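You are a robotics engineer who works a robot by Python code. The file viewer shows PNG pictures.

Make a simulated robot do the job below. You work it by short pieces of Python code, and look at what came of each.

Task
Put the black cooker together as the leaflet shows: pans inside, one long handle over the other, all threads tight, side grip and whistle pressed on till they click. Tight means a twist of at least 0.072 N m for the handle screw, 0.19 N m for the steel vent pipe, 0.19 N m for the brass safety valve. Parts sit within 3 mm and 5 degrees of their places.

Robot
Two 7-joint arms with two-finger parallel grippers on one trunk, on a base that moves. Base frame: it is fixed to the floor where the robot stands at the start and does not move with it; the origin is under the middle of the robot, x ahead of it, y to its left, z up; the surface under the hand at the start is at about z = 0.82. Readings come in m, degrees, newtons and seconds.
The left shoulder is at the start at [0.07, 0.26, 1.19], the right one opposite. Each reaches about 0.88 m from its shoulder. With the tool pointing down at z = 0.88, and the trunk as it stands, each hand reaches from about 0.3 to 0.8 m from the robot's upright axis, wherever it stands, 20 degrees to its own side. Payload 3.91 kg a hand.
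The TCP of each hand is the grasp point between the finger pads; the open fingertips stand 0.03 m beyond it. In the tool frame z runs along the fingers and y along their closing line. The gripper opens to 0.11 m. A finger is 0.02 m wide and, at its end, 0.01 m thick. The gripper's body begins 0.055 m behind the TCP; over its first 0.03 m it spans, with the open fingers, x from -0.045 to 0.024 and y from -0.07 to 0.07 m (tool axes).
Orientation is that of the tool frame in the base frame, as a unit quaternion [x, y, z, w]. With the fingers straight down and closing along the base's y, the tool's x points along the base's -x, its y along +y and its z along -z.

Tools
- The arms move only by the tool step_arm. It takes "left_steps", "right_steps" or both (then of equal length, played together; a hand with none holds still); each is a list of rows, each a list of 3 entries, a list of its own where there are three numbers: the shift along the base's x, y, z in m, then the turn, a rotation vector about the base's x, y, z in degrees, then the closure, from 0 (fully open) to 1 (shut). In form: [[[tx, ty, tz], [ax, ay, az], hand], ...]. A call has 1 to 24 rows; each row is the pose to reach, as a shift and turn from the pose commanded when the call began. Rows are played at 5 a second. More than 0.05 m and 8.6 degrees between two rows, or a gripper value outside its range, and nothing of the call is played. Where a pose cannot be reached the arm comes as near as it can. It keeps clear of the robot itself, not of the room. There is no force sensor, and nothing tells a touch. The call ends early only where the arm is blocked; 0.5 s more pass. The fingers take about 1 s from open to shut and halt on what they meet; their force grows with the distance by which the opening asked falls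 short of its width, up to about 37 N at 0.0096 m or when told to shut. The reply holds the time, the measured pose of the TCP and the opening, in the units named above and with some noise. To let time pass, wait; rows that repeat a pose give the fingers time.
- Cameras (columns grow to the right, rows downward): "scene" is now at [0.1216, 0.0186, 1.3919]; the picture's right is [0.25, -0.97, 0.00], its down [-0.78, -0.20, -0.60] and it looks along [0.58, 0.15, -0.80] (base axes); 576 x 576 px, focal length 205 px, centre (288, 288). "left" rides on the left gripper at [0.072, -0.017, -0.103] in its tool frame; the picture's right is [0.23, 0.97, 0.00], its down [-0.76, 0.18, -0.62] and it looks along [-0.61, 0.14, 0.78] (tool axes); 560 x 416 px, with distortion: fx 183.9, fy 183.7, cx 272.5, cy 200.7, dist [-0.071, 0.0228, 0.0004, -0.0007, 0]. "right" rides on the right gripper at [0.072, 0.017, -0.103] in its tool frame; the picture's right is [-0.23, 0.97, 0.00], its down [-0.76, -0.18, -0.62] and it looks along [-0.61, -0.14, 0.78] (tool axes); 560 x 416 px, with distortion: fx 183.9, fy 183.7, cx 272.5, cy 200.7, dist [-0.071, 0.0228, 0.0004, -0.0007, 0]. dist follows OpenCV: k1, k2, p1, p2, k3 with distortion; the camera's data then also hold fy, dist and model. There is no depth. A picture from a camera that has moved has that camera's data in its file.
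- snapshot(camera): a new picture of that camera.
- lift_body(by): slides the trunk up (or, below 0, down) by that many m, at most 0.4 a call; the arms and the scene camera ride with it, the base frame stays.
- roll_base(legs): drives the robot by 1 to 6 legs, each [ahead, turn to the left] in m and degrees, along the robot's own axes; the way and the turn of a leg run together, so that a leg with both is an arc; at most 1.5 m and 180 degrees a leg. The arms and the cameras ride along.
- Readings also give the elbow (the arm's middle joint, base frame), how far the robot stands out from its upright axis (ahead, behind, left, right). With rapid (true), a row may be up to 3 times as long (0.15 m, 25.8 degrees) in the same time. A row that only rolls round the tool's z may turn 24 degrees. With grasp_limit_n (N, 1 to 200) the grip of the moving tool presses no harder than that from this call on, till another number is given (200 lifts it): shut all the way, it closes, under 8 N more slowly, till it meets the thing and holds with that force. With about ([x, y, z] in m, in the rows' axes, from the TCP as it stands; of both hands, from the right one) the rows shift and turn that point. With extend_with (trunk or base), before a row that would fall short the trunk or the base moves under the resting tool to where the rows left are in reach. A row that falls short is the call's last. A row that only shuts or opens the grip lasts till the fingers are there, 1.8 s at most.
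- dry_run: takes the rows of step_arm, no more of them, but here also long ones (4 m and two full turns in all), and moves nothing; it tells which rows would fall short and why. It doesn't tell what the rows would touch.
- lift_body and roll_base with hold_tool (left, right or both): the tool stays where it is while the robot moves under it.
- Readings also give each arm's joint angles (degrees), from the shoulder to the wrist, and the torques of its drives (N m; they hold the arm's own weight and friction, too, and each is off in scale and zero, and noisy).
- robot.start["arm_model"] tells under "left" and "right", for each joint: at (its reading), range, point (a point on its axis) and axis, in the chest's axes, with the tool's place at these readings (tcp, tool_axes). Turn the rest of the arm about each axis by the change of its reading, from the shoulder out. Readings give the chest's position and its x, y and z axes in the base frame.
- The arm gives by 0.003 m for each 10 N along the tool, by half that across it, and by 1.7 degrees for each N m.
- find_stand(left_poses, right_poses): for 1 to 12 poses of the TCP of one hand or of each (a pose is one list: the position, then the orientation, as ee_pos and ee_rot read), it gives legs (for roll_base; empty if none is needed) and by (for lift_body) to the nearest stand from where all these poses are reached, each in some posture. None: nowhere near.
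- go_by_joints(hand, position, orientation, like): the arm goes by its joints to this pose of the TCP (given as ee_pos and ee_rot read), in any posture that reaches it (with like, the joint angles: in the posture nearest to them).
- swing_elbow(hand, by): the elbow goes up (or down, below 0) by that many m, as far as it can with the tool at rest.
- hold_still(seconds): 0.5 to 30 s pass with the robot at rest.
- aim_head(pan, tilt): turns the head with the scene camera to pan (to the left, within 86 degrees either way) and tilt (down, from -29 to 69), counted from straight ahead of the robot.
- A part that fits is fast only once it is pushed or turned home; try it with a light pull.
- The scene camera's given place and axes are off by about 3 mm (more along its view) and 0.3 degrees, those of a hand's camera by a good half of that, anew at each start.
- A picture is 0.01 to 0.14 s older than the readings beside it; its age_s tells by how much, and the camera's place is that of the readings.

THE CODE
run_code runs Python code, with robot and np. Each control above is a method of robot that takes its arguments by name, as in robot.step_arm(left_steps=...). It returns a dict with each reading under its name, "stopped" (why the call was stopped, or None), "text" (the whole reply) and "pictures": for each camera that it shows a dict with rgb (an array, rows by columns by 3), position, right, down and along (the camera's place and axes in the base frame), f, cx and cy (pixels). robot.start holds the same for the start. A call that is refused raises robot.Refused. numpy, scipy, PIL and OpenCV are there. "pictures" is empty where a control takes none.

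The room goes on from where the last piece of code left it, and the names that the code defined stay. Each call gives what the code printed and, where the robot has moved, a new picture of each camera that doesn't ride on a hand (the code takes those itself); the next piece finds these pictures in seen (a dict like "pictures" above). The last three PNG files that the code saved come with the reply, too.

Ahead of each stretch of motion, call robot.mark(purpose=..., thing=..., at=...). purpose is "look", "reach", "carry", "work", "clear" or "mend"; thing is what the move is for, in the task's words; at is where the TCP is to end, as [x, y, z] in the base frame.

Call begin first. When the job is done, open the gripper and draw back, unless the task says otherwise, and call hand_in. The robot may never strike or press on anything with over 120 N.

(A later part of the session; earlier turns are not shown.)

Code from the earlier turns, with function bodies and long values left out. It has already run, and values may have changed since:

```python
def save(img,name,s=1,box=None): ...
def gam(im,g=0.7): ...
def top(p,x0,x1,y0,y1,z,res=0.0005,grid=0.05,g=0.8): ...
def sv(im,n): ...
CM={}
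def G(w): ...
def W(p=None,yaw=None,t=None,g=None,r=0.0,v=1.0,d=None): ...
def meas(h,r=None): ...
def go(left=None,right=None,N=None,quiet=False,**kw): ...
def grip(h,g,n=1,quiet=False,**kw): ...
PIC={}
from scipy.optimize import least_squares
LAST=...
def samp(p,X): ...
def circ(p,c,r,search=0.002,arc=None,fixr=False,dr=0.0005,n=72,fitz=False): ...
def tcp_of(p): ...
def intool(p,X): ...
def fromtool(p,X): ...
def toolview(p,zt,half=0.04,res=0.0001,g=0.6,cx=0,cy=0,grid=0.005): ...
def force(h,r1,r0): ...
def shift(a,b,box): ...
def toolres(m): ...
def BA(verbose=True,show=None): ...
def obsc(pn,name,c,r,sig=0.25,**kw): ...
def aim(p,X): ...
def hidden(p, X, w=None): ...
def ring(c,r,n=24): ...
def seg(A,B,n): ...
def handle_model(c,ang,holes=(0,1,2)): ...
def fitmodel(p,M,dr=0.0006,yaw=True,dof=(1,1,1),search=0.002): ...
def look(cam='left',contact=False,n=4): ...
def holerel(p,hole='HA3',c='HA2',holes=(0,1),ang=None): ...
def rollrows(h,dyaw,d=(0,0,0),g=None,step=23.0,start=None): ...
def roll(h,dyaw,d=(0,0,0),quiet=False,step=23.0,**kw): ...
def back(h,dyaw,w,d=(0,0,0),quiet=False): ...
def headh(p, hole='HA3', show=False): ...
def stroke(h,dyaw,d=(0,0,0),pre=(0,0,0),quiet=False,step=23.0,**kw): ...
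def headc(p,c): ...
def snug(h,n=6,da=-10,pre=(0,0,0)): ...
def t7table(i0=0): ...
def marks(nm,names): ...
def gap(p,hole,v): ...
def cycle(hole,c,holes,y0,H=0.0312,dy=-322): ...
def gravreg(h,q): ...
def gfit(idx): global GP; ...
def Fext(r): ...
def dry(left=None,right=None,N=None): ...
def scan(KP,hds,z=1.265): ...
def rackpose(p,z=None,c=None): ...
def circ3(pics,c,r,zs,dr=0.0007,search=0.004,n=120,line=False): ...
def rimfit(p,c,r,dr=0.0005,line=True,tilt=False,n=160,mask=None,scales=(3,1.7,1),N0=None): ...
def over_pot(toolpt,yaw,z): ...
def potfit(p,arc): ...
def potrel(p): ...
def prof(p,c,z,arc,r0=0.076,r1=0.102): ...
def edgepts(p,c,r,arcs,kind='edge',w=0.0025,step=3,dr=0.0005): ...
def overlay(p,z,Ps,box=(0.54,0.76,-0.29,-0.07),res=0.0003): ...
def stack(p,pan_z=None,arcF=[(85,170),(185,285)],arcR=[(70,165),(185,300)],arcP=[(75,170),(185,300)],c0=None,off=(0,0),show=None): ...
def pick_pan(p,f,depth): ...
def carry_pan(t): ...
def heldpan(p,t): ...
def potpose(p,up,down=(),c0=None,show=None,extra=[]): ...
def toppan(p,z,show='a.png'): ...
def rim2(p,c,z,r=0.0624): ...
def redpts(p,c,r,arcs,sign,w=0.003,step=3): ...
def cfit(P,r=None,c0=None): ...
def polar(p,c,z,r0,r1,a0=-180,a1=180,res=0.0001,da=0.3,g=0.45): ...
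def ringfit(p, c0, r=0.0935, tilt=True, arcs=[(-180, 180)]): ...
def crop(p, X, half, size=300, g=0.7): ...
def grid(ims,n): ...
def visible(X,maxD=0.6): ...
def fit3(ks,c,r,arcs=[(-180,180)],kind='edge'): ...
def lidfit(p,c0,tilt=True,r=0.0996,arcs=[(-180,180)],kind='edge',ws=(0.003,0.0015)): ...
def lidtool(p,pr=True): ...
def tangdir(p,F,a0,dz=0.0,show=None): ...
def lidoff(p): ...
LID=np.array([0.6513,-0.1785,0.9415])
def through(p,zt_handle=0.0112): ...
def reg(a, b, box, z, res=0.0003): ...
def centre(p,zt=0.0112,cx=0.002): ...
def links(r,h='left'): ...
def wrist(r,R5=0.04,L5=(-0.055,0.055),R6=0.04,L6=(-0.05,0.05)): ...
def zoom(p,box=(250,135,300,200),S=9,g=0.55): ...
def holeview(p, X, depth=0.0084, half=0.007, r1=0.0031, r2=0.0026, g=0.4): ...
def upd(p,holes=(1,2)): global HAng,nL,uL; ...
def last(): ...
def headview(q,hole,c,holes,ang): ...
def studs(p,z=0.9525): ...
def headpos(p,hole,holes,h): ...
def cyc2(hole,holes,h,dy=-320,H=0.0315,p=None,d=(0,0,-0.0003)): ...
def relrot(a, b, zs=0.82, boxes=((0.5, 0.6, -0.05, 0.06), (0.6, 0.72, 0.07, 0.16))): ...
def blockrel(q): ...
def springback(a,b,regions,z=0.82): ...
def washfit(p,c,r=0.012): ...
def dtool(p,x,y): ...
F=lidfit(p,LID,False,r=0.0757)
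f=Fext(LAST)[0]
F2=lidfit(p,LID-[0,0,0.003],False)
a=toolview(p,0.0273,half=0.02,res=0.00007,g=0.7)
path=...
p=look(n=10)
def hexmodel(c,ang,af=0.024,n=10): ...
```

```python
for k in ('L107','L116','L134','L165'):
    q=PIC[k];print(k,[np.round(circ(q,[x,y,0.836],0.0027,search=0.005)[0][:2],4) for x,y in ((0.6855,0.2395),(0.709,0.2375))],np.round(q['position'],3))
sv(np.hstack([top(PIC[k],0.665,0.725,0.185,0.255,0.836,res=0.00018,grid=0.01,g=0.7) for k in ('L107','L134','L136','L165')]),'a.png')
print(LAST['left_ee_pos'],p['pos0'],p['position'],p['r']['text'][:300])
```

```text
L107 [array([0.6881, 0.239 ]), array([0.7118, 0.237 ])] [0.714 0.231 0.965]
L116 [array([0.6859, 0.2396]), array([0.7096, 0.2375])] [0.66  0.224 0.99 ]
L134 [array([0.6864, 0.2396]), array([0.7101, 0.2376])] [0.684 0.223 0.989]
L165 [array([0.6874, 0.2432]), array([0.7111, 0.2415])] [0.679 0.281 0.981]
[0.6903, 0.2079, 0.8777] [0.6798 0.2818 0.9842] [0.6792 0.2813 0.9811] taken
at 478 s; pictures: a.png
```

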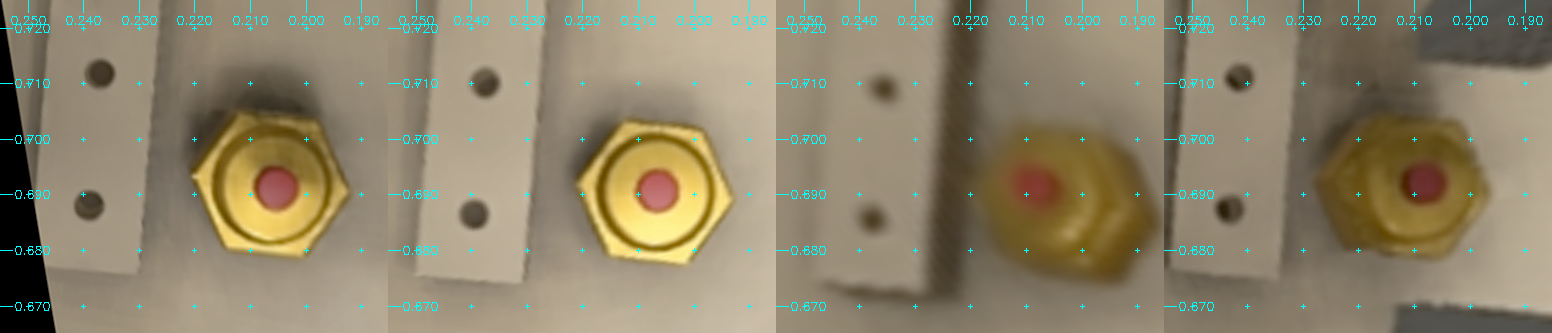

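```python
d=dtool(p,0.0028,0.0012);d[2]=0.8572-tcp_of(p)[2]
go(left=[W(d=[d[0],d[1],-0.008],yaw=-95.9,g=G(0.034),r=0.004,v=0.5),W(d=[0,0,d[2]+0.008],v=0.5)],quiet=True);print(Fext(LAST));grip('left',1.0)
pg=look(n=6,contact=True);print(pg['name'],tcp_of(pg),Fext(LAST))
assert 0.021<LAST['left_opening']<0.0255
SO=np.array([0.6125,-0.2155,0.9418])
robot.mark(purpose='carry',thing='brass safety valve',at=[float(SO[0]),float(SO[1]),0.980])
Ph=np.array([SO[0]-0.0005,SO[1]-0.001,1.014])
path=[W(d=[0,0,0.05],r=0.025,v=0.7),W(p=[0.665,0.11,1.005],yaw=-75,r=0.06),W(p=[Ph[0]+0.006,Ph[1]+0.05,1.022],yaw=-10,r=0.04),W(p=Ph,v=0.6)]
assert dry(left=path)
go(left=path)
p=look(n=10);print(p['name'],tcp_of(p));save(gam(p['rgb'],0.8),'a.png',2)
sv(np.hstack([toolview(q,0.0212,half=0.025,res=0.00008,g=0.7) for q in (pg,p)]),'b.png')
F2=lidfit(p,LID-[0,0,0.003],False);print(F2,np.round(intool(p,F2[0])*1e3,1))
```

```text
(array([0.2318, 0.3684, 0.4183]), np.float64(-0.035393268424423724))
left p [0.6922 0.21   0.8576] err mm [ 1.3  1.3 -1.2] yaw -96.0 (-0.10) tilt [-0.26 -0.23] open 0.0243 
   q [90.6, 49.0, -124.2, 76.4, -56.7, 7.8, 48.8] tq [18.4, -2.1, 5.38, -1.49, 0.08, 0.09, 0.15] elb [0.5272, 0.3374, 1.2436]
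   t 479.8 chest [0.001, 0.0008, 1.2597] stopped None
L166 [0.6918 0.2098 0.8575] (array([ 0.0321, -0.1726, -0.5506]), np.float64(-0.08543428992322058))
16 rows: every row is in reach
left p [ 0.6131 -0.2164  1.0125] err mm [ 1.1  0.1 -1.5] yaw -10.1 (-0.10) tilt [ 0.22 -0.13] open 0.0242 
   q [99.3, -6.8, -117.0, 44.7, -76.5, 26.1, 157.2] tq [23.81, 0.26, 3.58, -2.55, 0.11, 0.07, 0.21] elb [0.4784, -0.0127, 1.3064]
   t 483.5 chest [-0.0005, -0.0002, 1.2614] stopped None
L167 [ 0.6134 -0.2168  1.0127]
(array([ 0.651 , -0.1792,  0.9406]), array([0., 0.]), 'mad 0.19 n 79') [-30.3  43.3  72.4]
at 484 s; pictures: scene, a.png, b.png
```

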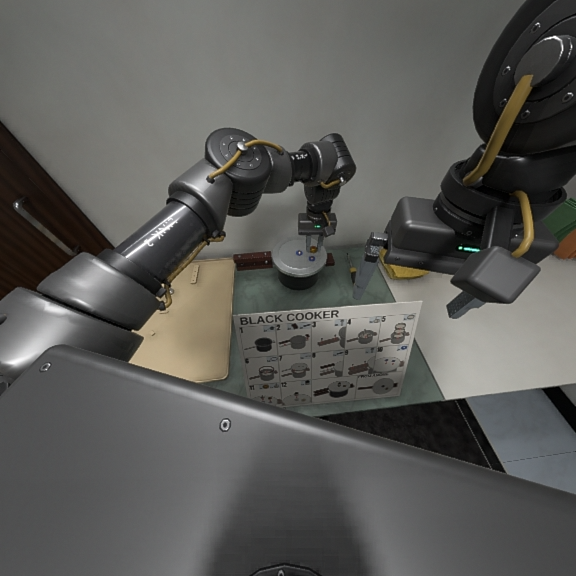

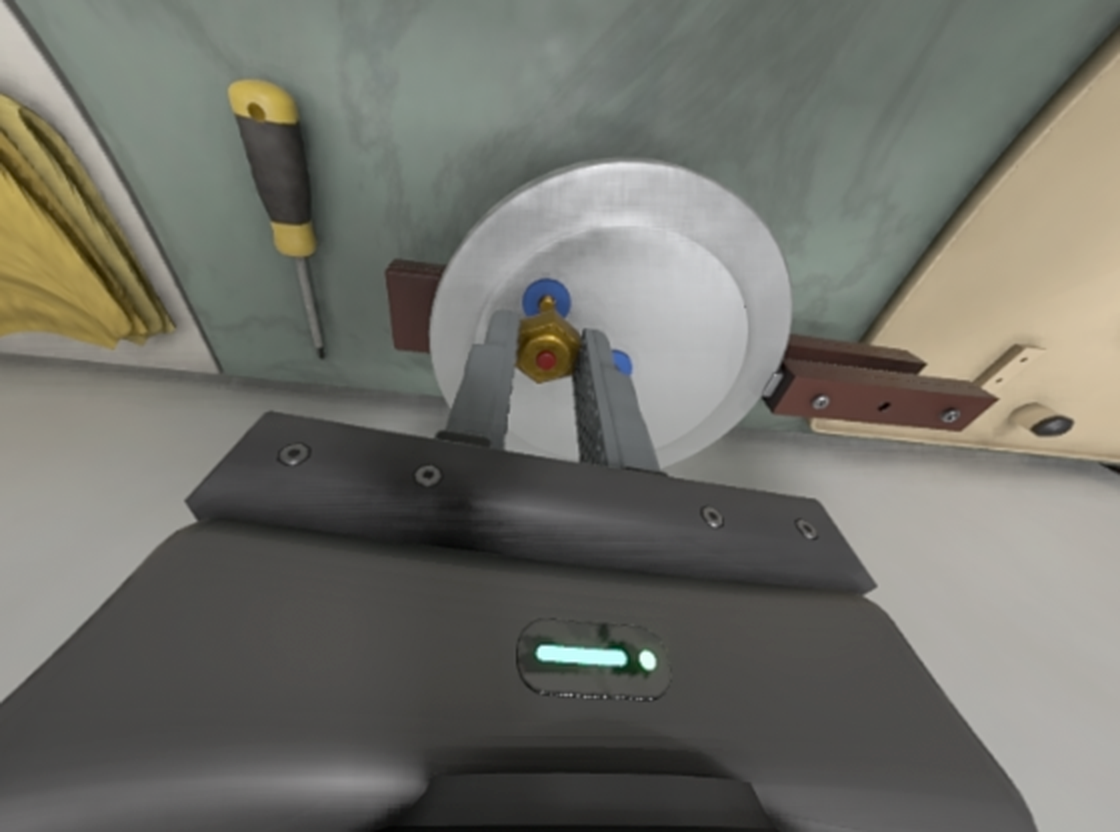

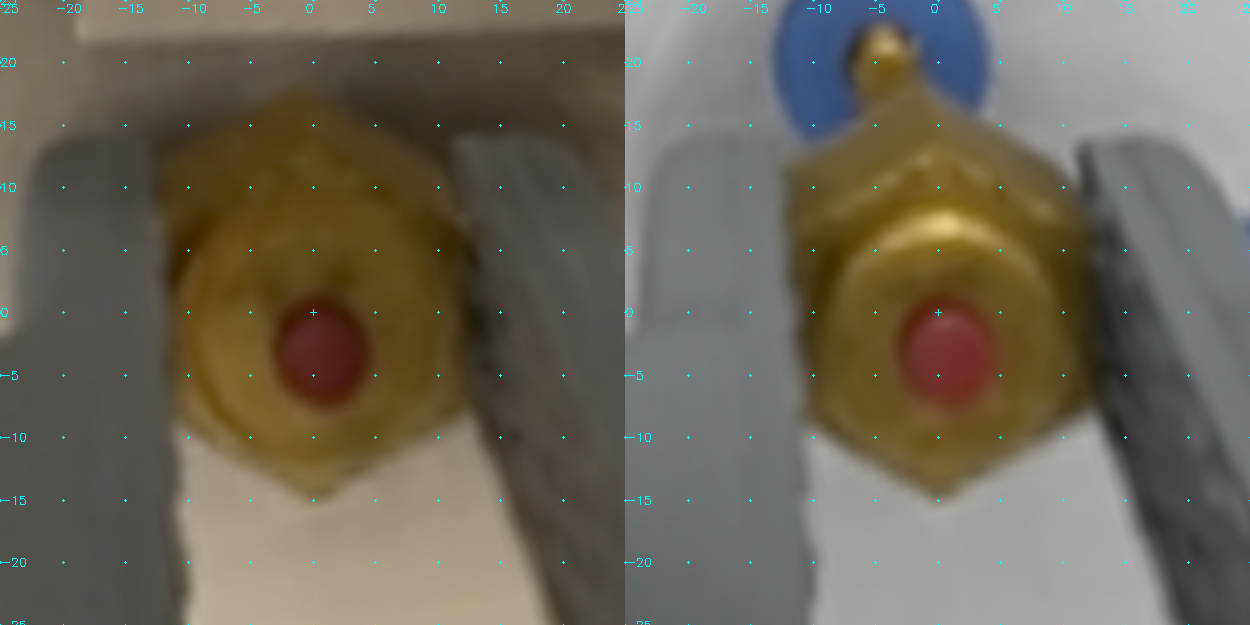

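```python
def lidpose(p,c0=None):
    c0=np.array(LID if c0 is None else c0,float)
    a=np.arange(0,360,3);Xo,No=ring(c0-[0,0,0.0028],0.0996,120);Xi,Ni=ring(c0,0.0757,120)
    F1=lidfit(p,c0-[0,0,0.0024],False);F2=lidfit(p,F1[0]+[0,0,0.0024],False,r=0.0757)
    return F1[0]+[0,0,0.0024],F2[0],F1[2],F2[2]
def bluefit(p,c,r=0.0121,arcs=[(-180,180)],w=0.003):
    P=[]
    for a0,a1 in arcs:
        for a in np.radians(np.arange(a0,a1,6)):
            ev=np.array([np.cos(a),np.sin(a),0]);off=np.arange(-w,w,0.00005);X=np.array(c)+np.outer(r+off,ev)
            if hidden(p,X[[0,-1]]).any(): continue
            f=lambda Y:(lambda s:s[:,2]-s[:,0])(samp(p,Y));g=f(X-ev*0.0005)-f(X+ev*0.0005);k=g.argmax()
            o=samp(p,X[[k]]+ev*0.0012)[0]
            if 0<k<len(g)-1 and g[k]>12 and abs(o[2]-o[0])<22: P.append(X[k])
    P=np.array(P);s=least_squares(lambda x:(np.linalg.norm(P[:,:2]-x,axis=1)-r)/0.0002,np.array(c[:2]),loss='cauchy');return np.r_[s.x,c[2]],len(P),round(np.median(np.abs(s.fun))*0.2,2)
for k in ('L164','L167'):
    q=PIC[k];L=lidpose(q);print(k,L)
    for zt in (0.9405,0.9415,0.9425,0.9435):
        B=bluefit(q,[*SO[:2],zt+0.0014]);print('   lid z',zt,'washer',np.round(B[0],4),B[1:],'tool',np.round(intool(q,B[0])*1e3,1))
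sv(toolview(p,0.0673,half=0.018,res=0.00005,g=0.7,grid=0.002),'a.png')
```

```text
L164 (array([ 0.6511, -0.1794,  0.9422]), array([ 0.6517, -0.1779,  0.9394]), 'mad 0.17 n 68', 'mad 0.07 n 30')
Traceback (most recent call last):
  File "code181", line 19, in <module>
    B=bluefit(q,[*SO[:2],zt+0.0014]);print('   lid z',zt,'washer',np.round(B[0],4),B[1:],'tool',np.round(intool(q,B[0])*1e3,1))
  File "code181", line 15, in bluefit
    P=np.array(P);s=least_squares(lambda x:(np.linalg.norm(P[:,:2]-x,axis=1)-r)/0.0002,np.array(c[:2]),loss='cauchy');return np.r_[s.x,c[2]],len(P),round(np.median(np.abs(s.fun))*0.2,2)
                    ~~~~~~~~~~~~~^^^^^^^^^^^^^^^^^^^^^^^^^^^^^^^^^^^^^^^^^^^^^^^^^^^^^^^^^^^^^^^^^^^^^^^^^^^^^^^^^^^^
  File "code181", line 15, in <lambda>
    P=np.array(P);s=least_squares(lambda x:(np.linalg.norm(P[:,:2]-x,axis=1)-r)/0.0002,np.array(c[:2]),loss='cauchy');return np.r_[s.x,c[2]],len(P),round(np.median(np.abs(s.fun))*0.2,2)
                                                           ~^^^^^^
IndexError: too many indices for array: array is 1-dimensional, but 2 were indexed
at 484 s; pictures: none, as the robot has not moved
```

```python
def bluefit(p,c,r=0.0121,arcs=[(-180,180)],w=0.003,ret=False):
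    P=[]
    for a0,a1 in arcs:
        for a in np.radians(np.arange(a0,a1,6)):
            ev=np.array([np.cos(a),np.sin(a),0]);off=np.arange(-w,w,0.00005);X=np.array(c)+np.outer(r+off,ev)
            if hidden(p,X[[0,-1]]).any(): continue
            f=lambda Y:samp(p,Y)[:,0];g=f(X+ev*0.0005)-f(X-ev*0.0005);k=g.argmax()
            o=samp(p,X[[k]]+ev*0.0015)[0];i=samp(p,X[[k]]-ev*0.002)[0]
            if 0<k<len(g)-1 and g[k]>6 and abs(o[2]-o[0])<0.2*o[0]+4 and i[2]>i[0]*1.25: P.append(X[k])
    P=np.array(P);s=least_squares(lambda x:(np.linalg.norm(P[:,:2]-x,axis=1)-r)/0.0002,np.array(c[:2]),loss='cauchy');return np.r_[s.x,c[2]],len(P),round(np.median(np.abs(s.fun))*0.2,2)
for k in ('L164','L167'):
    q=PIC[k];L=lidpose(q);print(k,L)
    for zt in (0.9415,0.9425,0.9435):
        B=bluefit(q,[*SO[:2],zt+0.0014]);print('   lid z',zt,'washer',np.round(B[0],4),B[1:],'tool',np.round(intool(q,B[0])*1e3,1))
sv(toolview(p,0.0673,half=0.018,res=0.00005,g=0.7,grid=0.002),'a.png')
```

```text
L164 (array([ 0.6511, -0.1794,  0.9422]), array([ 0.6517, -0.1779,  0.9394]), 'mad 0.17 n 68', 'mad 0.07 n 30')
   lid z 0.9415 washer [ 0.6134 -0.2168  0.9429] (53, np.float64(0.12)) tool [ 0.3  0.3 53.7]
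   lid z 0.9425 washer [ 0.613  -0.2166  0.9439] (52, np.float64(0.14)) tool [ 0.6  0.2 52.7]
   lid z 0.9435 washer [ 0.6127 -0.2164  0.9449] (51, np.float64(0.11)) tool [ 1.   0.2 51.7]
L167 (array([ 0.6511, -0.1791,  0.9429]), array([ 0.6519, -0.1769,  0.9393]), 'mad 0.21 n 79', 'mad 0.08 n 33')
   lid z 0.9415 washer [ 0.6136 -0.2163  0.9429] (41, np.float64(0.09)) tool [ 0.   0.2 69.8]
   lid z 0.9425 washer [ 0.6132 -0.2163  0.9439] (41, np.float64(0.1)) tool [ 0.4  0.1 68.8]
   lid z 0.9435 washer [ 0.6129 -0.2164  0.9449] (40, np.float64(0.12)) tool [ 0.7  0.  67.8]
at 484 s; pictures: a.png
```

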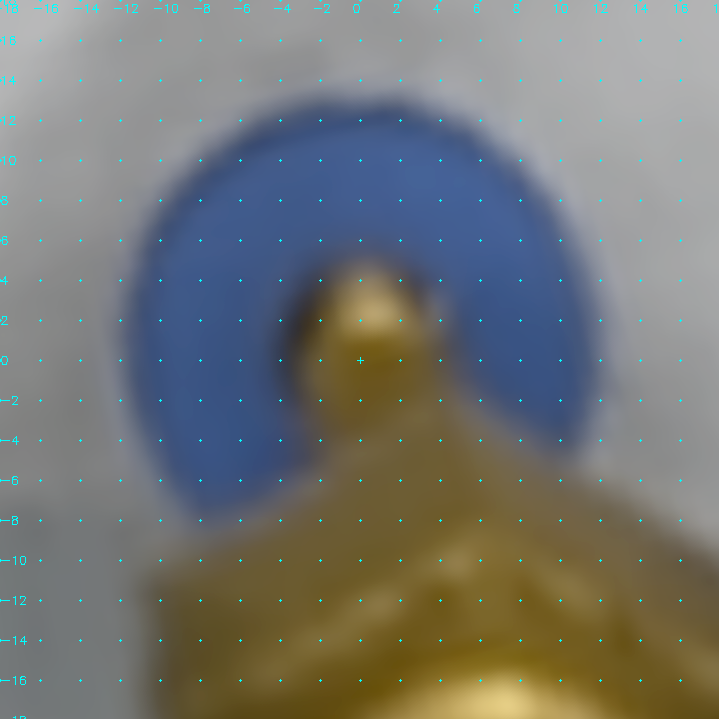

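```python
pH=p
go(left=[W(d=dtool(p,0.0013,0)+[0,0,-0.012],v=0.5),W(d=[0,0,-0.0142],v=0.35)],quiet=True)
p=look(n=10);print(p['name'],tcp_of(p),Fext(LAST))
L0_=lidpose(pH);L=lidpose(p);print(L)
def studrel(p,pH,stH,L0_=None):
    L0_=L0_ or lidpose(pH);L=lidpose(p);out=[intool(p,stH-L0_[i]+L[i]) for i in (0,1)];print('stud by outer/inner circle',np.round(np.array(out)*1e3,1).tolist());return out
stH=fromtool(pH,[0.0007,0.0001,0.0702]);o=studrel(p,pH,stH)
B=bluefit(p,fromtool(p,[0,0,o[0][2]-0.0014]),arcs=[(120,220)]);print('washer',np.round(intool(p,B[0])*1e3,1),B[1:])
sv(toolview(p,o[0][2]-0.0027,half=0.02,res=0.00006,g=0.7,grid=0.002),'a.png')
```

```text
L168 [ 0.6126 -0.2146  0.986 ] (array([-0.5921, -0.3603,  0.4341]), np.float64(-0.07553104320879214))
(array([ 0.651 , -0.1787,  0.943 ]), array([ 0.6518, -0.1766,  0.94  ]), 'mad 0.22 n 77', 'mad 0.08 n 35')
stud by outer/inner circle [[-0.4, -1.4, 43.4], [-0.4, -1.4, 42.8]]
washer [-0.6 -1.2 42. ] (10, np.float64(0.09))
at 484 s; pictures: scene, a.png
```

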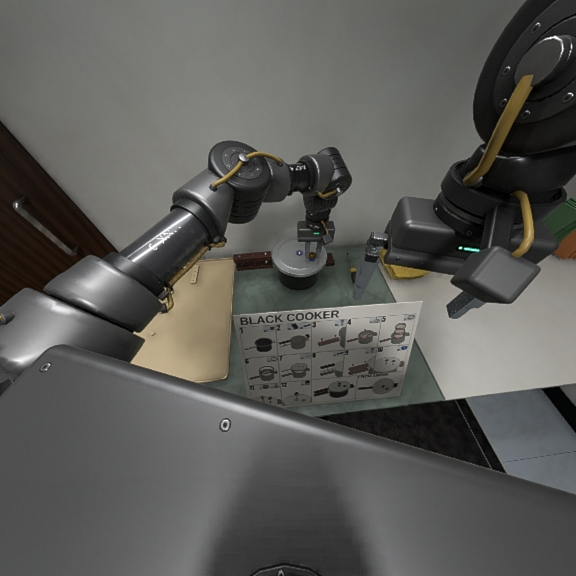

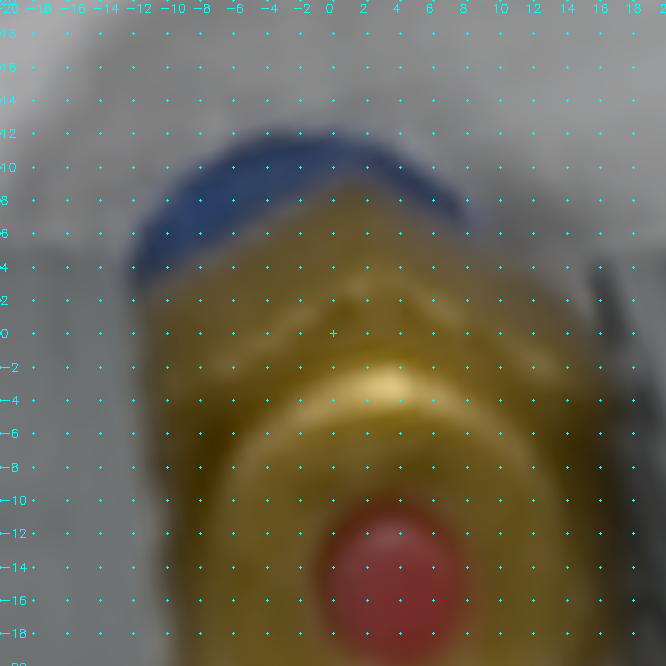

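```python
VT=np.array([-0.0007,0.0001])
go(left=[W(d=dtool(p,0.0002,-0.0013)+[0,0,-0.0002],v=0.1)],quiet=True)
p=look(n=8);o=studrel(p,pH,stH,L0_);er=(o[0][:2]+o[1][:2])/2-VT;print(np.round(er*1e3,1))
if np.linalg.norm(er)<0.0009:
    go(left=[W(d=dtool(p,*(er*0.6))+[0,0,-0.0045],v=0.12)],quiet=True);print(Fext(LAST),LAST['left_ee_pos'])
    p=look(n=8,contact=True);o=studrel(p,pH,stH,L0_)
sv(toolview(p,o[0][2]-0.0027,half=0.02,res=0.00006,g=0.7,grid=0.002),'a.png')
```

```text
stud by outer/inner circle [[-0.0, 0.1, 43.3], [-0.1, 0.2, 42.8]]
[0.6 0. ]
(array([-1.8926, -1.0929,  0.3856]), np.float64(-0.005503273949165749)) [0.6109, -0.2155, 0.9821]
stud by outer/inner circle [[-0.2, -0.4, 39.0], [-0.2, -0.4, 38.3]]
at 486 s; pictures: scene, a.png
```

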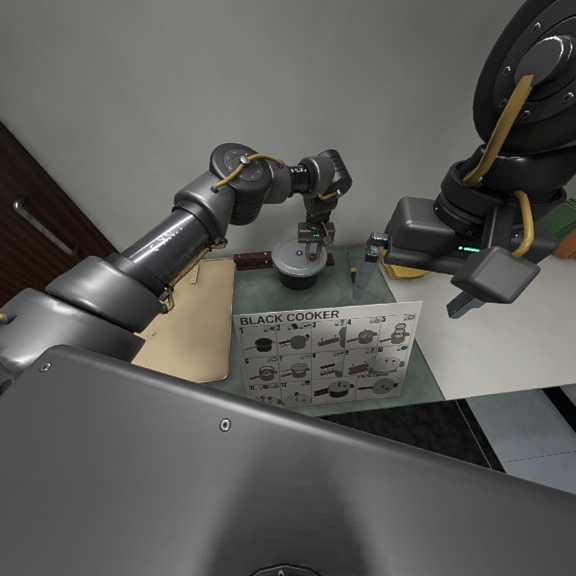

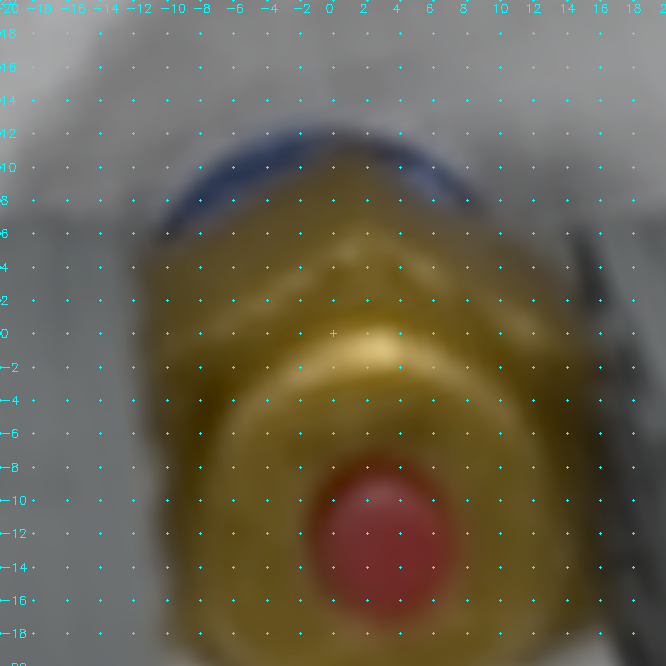

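```python
robot.mark(purpose='work',thing='brass safety valve',at=[0.6125,-0.2155,0.977])
go(left=[W(d=[0.0002,-0.0002,-0.0018],v=0.12)],quiet=True);print(Fext(LAST),LAST['left_ee_pos'])
p=look(n=8,contact=True);o=studrel(p,pH,stH,L0_)
```

```text
(array([-1.1323, -2.2592,  0.1568]), np.float64(-0.13543879877890772)) [0.6118, -0.2164, 0.9791]
stud by outer/inner circle [[-0.1, -0.2, 38.5], [0.0, -0.4, 37.5]]
at 486 s; pictures: scene
```

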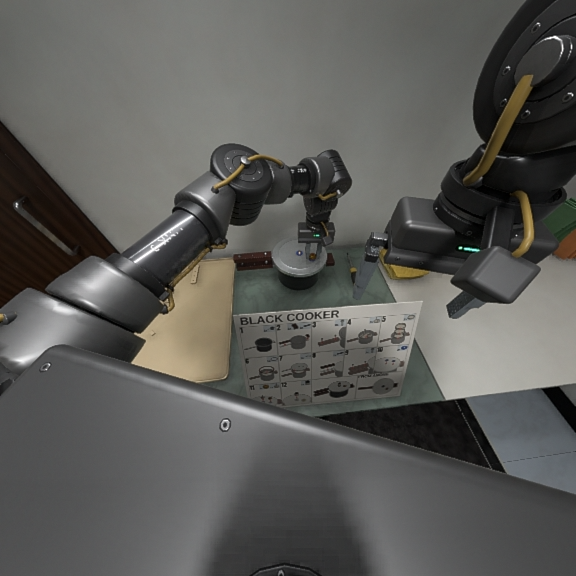

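```python
go(left=[W(d=[0,0,-0.0015],v=0.12)],quiet=True);print(Fext(LAST),LAST['left_ee_pos'],CM['left']['p'])
p=look(n=8,contact=True);o=studrel(p,pH,stH,L0_)
```

```text
(array([-1.9493, -2.4376, -3.2837]), np.float64(0.03456419735339755)) [0.6117, -0.2164, 0.9791] [ 0.6101 -0.2176  0.9798]
stud by outer/inner circle [[-0.0, -0.6, 38.0], [0.1, -0.6, 37.2]]
at 486 s; pictures: scene
```

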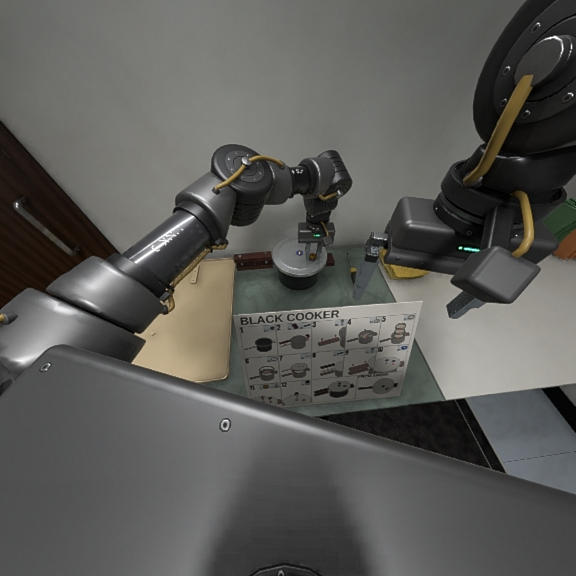

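```python
for i in range(2):
    roll('left',-150,d=(0.00015,0.00018,-0.0004),quiet=True);print(Fext(LAST),LAST['left_joint torques'][6],LAST['left_opening'],LAST['left_joint angles'][6])
    assert LAST['left_joint torques'][6]>0.0
back('left',300,0.034,quiet=True)
p=look(n=10);print(p['name']);o=studrel(p,pH,stH,L0_)
def nutpose(p,z0=0.0212,ang0=None):
    ang0=CM['left']['yaw']+90 if ang0 is None else ang0
    c=fromtool(p,[0,0,z0]);d=circ(p,fromtool(p,[0,0,z0-0.0054]),0.0039,search=0.003)
    return intool(p,d[0]),d[1]
print('dot',[np.round(x*1e3,1) for x in nutpose(p)],'held',[np.round(x*1e3,1) for x in nutpose(PIC['L170'])])
sv(np.hstack([toolview(q,0.0212,half=0.025,res=0.00008,g=0.7) for q in (PIC['L172'],p)]),'b.png');save(gam(p['rgb'],0.8),'a.png',2)
```

```text
(array([-4.9457, -2.1414, -2.4568]), np.float64(-0.07536741276264736)) 0.16 0.0245 17.4
(array([-1.7581,  1.9402, -1.9629]), np.float64(-0.05556949907360598)) 0.18 0.0245 -132.3
L173
stud by outer/inner circle [[0.4, -0.3, 35.2], [0.6, -0.8, 34.0]]
dot [array([-0.6,  0.7, 15.8]), np.float64(3.6)] held [array([-0.6, -0.1, 15.8]), np.float64(3.6)]
at 495 s; pictures: scene, b.png, a.png
```

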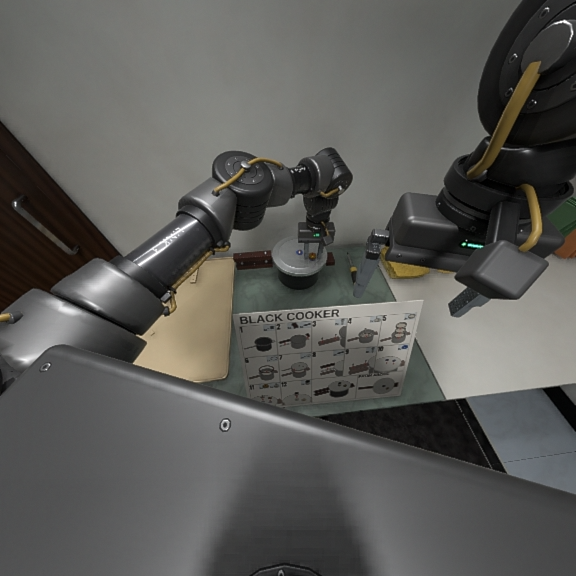

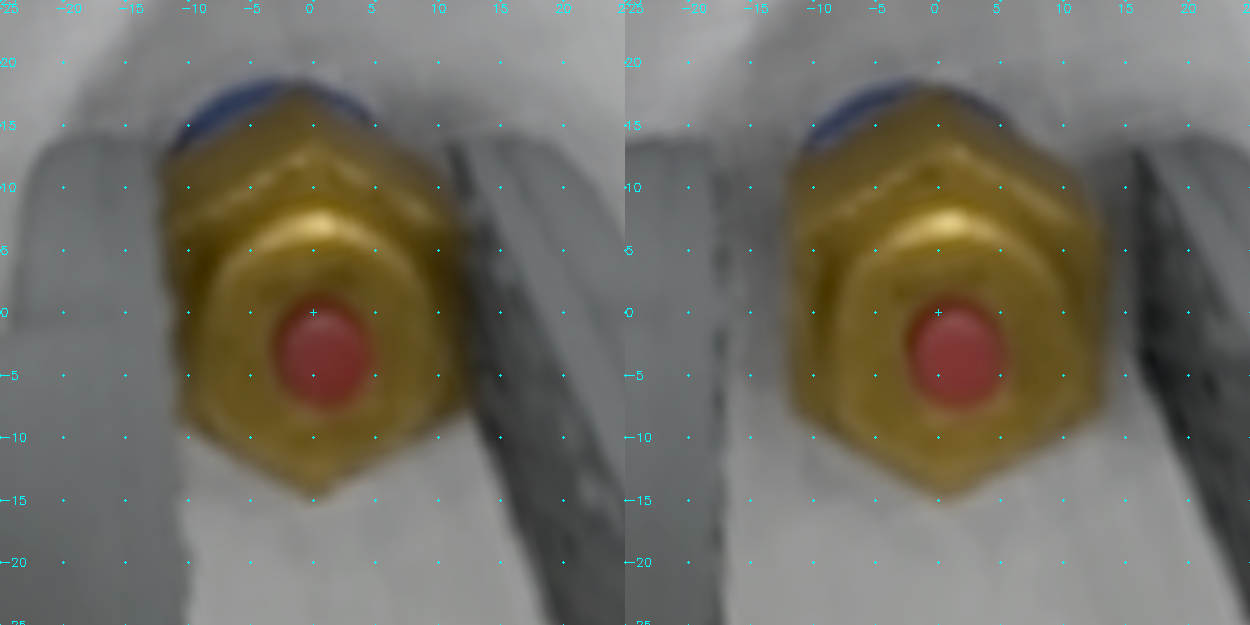

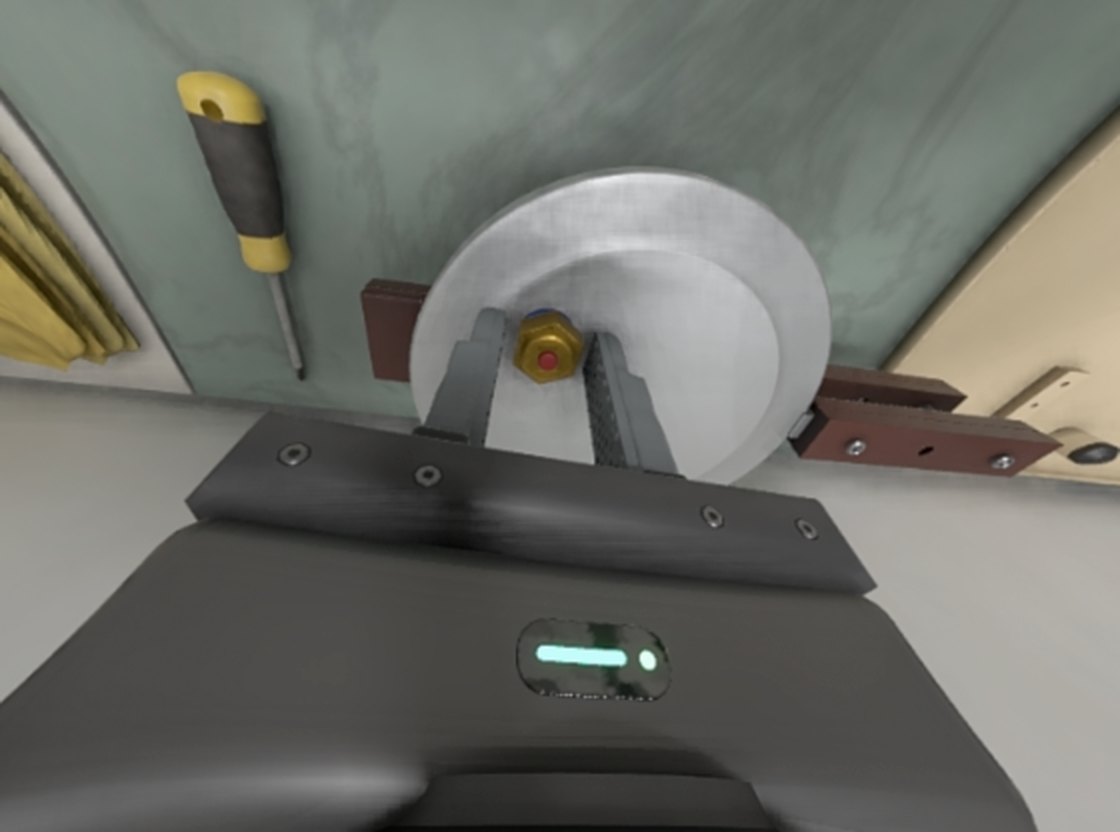

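```python
def nutstroke(p,pre,steps,dz=-0.0008,lim=12,stop=0.04):
    go(left=[W(d=pre,v=0.2)],quiet=True) if np.linalg.norm(pre)>0.0004 else None
    grip('left',1.0,quiet=True,grasp_limit_n=lim);print('grip',LAST['left_opening'],np.round(Fext(LAST)[0],1),LAST['left_joint torques'][6]);tot=0
    for s in steps:
        roll('left',s,d=(0,0,dz*s/sum(steps)),quiet=True);tot+=s;t7=LAST['left_joint torques'][6]
        print('  %d  t7 %.2f open %.4f F'%(tot,t7,LAST['left_opening']),np.round(Fext(LAST)[0],1),'yawerr %.2f'%(meas('left')[1]-CM['left']['yaw']))
        if t7<stop or LAST['left_opening']>0.0256: print('  seat?');return tot,True
    return tot,False
tot,seat=nutstroke(p,dtool(p,0.0006,0.0004)+[0,0,0.0013],[-120,-90,-90])
if not seat:
    back('left',-tot,0.034,quiet=True)
p=look(n=10,contact=seat);print(p['name']);L=lidpose(p);print([np.round(intool(p,x)*1e3,1) for x in L[:2]],L[0])
print('dot',[np.round(x*1e3,1) for x in nutpose(p,0.0195)])
sv(np.hstack([toolview(q,0.0212,half=0.025,res=0.00008,g=0.7) for q in (PIC['L173'],p)]),'b.png');save(gam(p['rgb'],0.8),'a.png',2)
```

```text
grip 0.0249 [ 0.3 -0.7  0.1] 0.12
  -120  t7 0.12 open 0.0249 F [-4.6 -1.5 -0.3] yawerr -0.35
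  -210  t7 0.14 open 0.0249 F [-4.8  1.6  2.1] yawerr -0.50
  -300  t7 0.24 open 0.0249 F [0.6 0.3 2.3] yawerr -0.10
L174
[array([-31.6,  43.7,  35.5]), array([-31.7,  45.5,  38.1])] [ 0.6503 -0.1785  0.9445]
dot [array([ 0.7,  1.1, 14.1]), np.float64(3.6)]
at 506 s; pictures: scene, b.png, a.png
```

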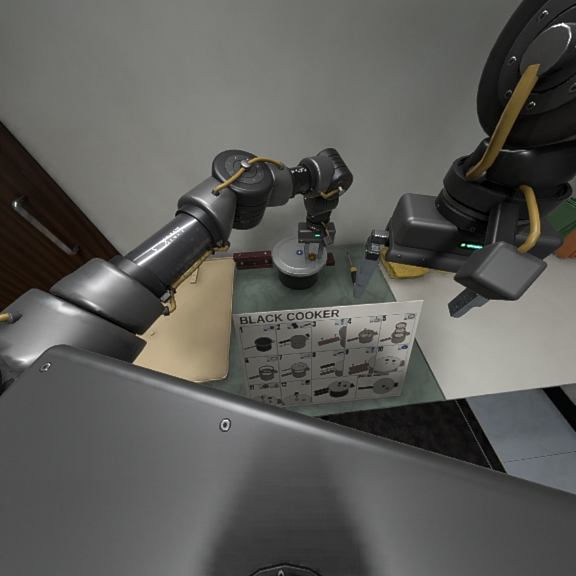

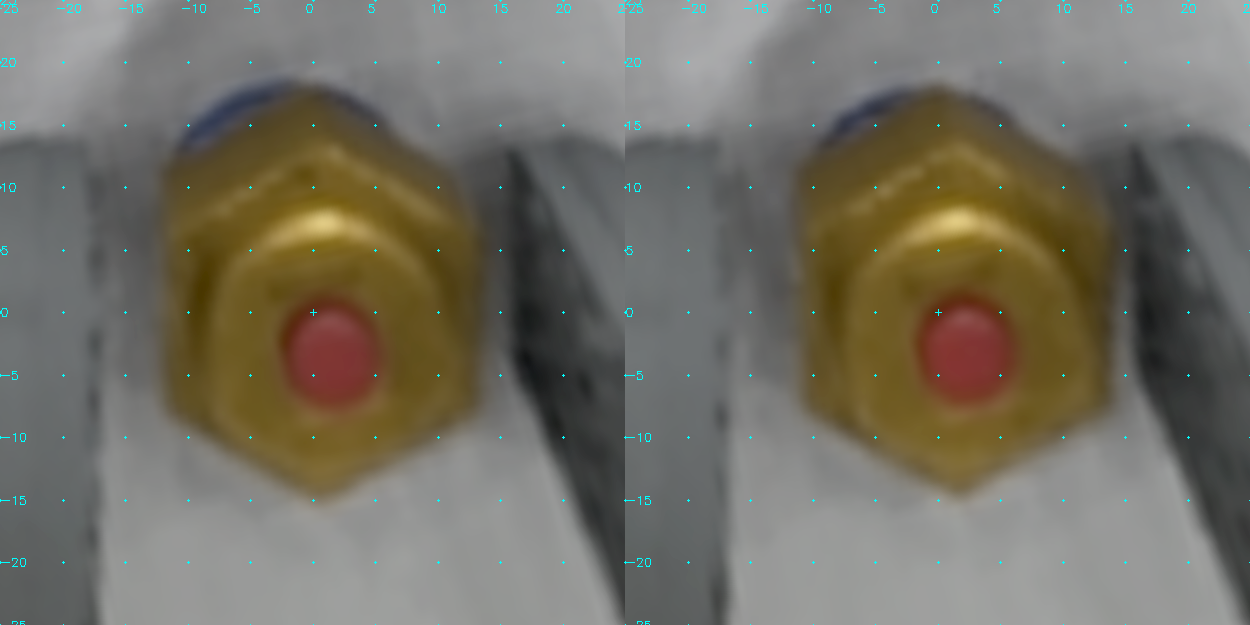

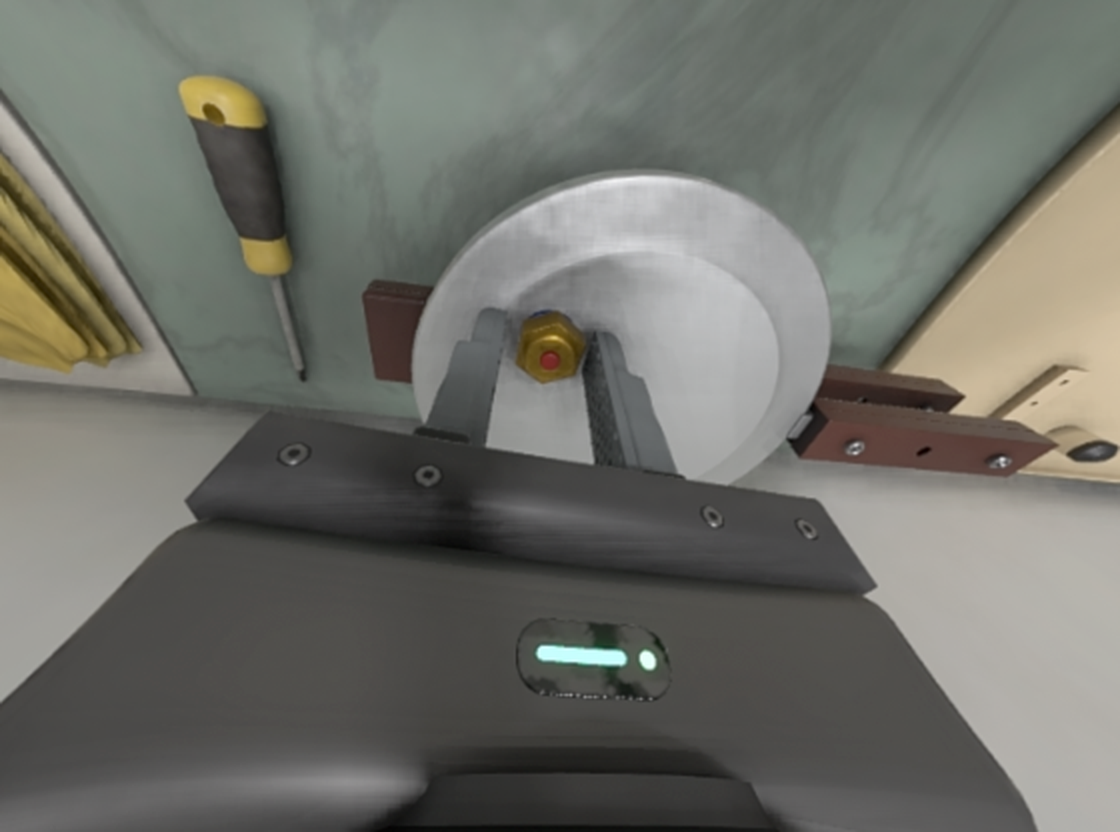

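```python
tot,seat=nutstroke(p,dtool(p,0.0005,0.0008),[-60]*5,dz=-0.0008)
if not seat:
    back('left',-tot,0.034,quiet=True)
p=look(n=10,contact=seat);print(p['name']);L=lidpose(p);print([np.round(intool(p,x)*1e3,1) for x in L[:2]],L[0])
print('dot',[np.round(x*1e3,1) for x in nutpose(p,0.0195)])
sv(np.hstack([toolview(q,0.0212,half=0.025,res=0.00008,g=0.7) for q in (PIC['L174'],p)]),'b.png');save(gam(p['rgb'],0.8),'a.png',2)
```

```text
grip 0.0247 [-0.1  0.3  0.7] 0.26
  -60  t7 0.16 open 0.0247 F [-0.1 -2.7  0.1] yawerr -0.05
  -120  t7 0.18 open 0.0247 F [-4.4 -1.2 -0.6] yawerr -0.35
  -180  t7 0.18 open 0.0247 F [-5.3  1.3  1.1] yawerr -0.33
  -240  t7 0.32 open 0.0247 F [-2.9  2.  -0.2] yawerr -0.37
  -300  t7 0.24 open 0.0247 F [ 1.2  2.1 -0.2] yawerr -0.35
L175
[array([-31. ,  42.4,  34.6]), array([-31.3,  44.8,  37.9])] [ 0.6487 -0.1794  0.943 ]
dot [array([ 2.7,  0.2, 14.1]), np.float64(4.1)]
at 519 s; pictures: scene, b.png, a.png
```

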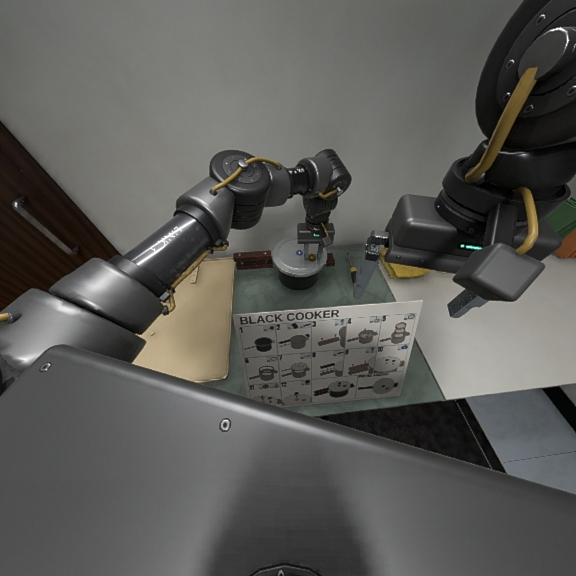

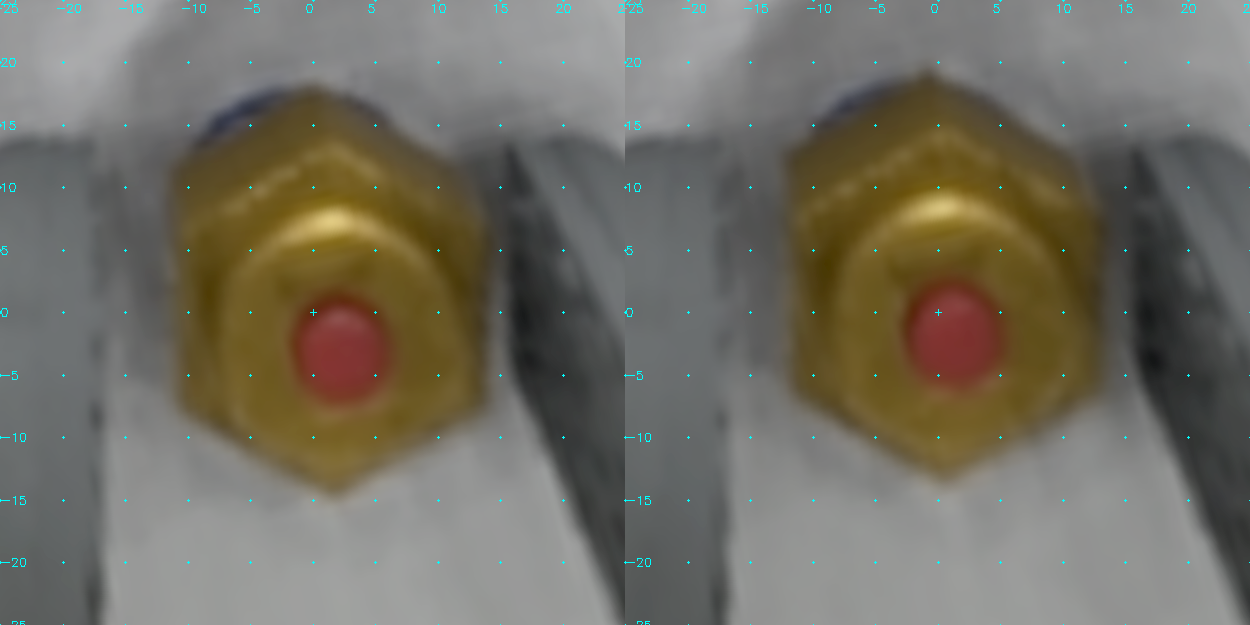

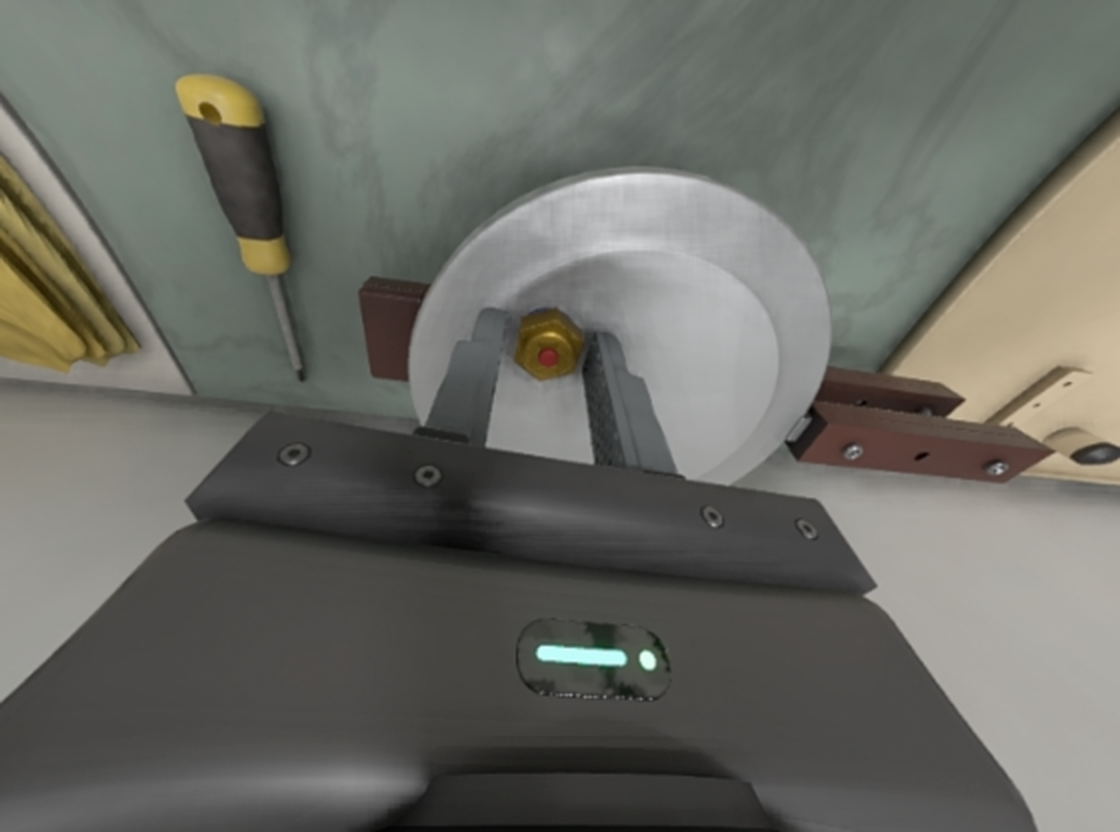

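```python
tot,seat=nutstroke(p,dtool(p,0.0012,0.0003)+[0,0,0.0003],[-30]*10,dz=-0.0007,stop=0.07)
if not seat:
    back('left',-tot,0.034,quiet=True)
p=look(n=10,contact=seat);print(p['name']);L=lidpose(p);print([np.round(intool(p,x)*1e3,1) for x in L[:2]],L[0])
sv(np.hstack([toolview(q,0.0212,half=0.025,res=0.00008,g=0.7) for q in (PIC['L175'],p)]),'b.png');save(gam(p['rgb'],0.8),'a.png',2)
```

```text
grip 0.0249 [ 0.3 -0.2 -0.3] 0.32
  -30  t7 0.14 open 0.0249 F [ 0.  -0.5 -0.7] yawerr -0.35
  -60  t7 0.20 open 0.0249 F [-1.1 -3.2  0.5] yawerr -0.21
  -90  t7 0.12 open 0.0249 F [-2.8 -2.5 -0.4] yawerr -0.14
  -120  t7 0.18 open 0.0249 F [-3.3 -2.   0.4] yawerr -0.10
  -150  t7 0.15 open 0.0249 F [-5.1 -0.6 -0.4] yawerr 0.04
  -180  t7 0.05 open 0.0249 F [-5.8  1.1  0.3] yawerr 0.13
  seat?
L176
[array([ 32. , -42.2,  35.1]), array([ 32. , -42. ,  35.1])] [ 0.6493 -0.1785  0.9422]
at 525 s; pictures: scene, b.png, a.png
```

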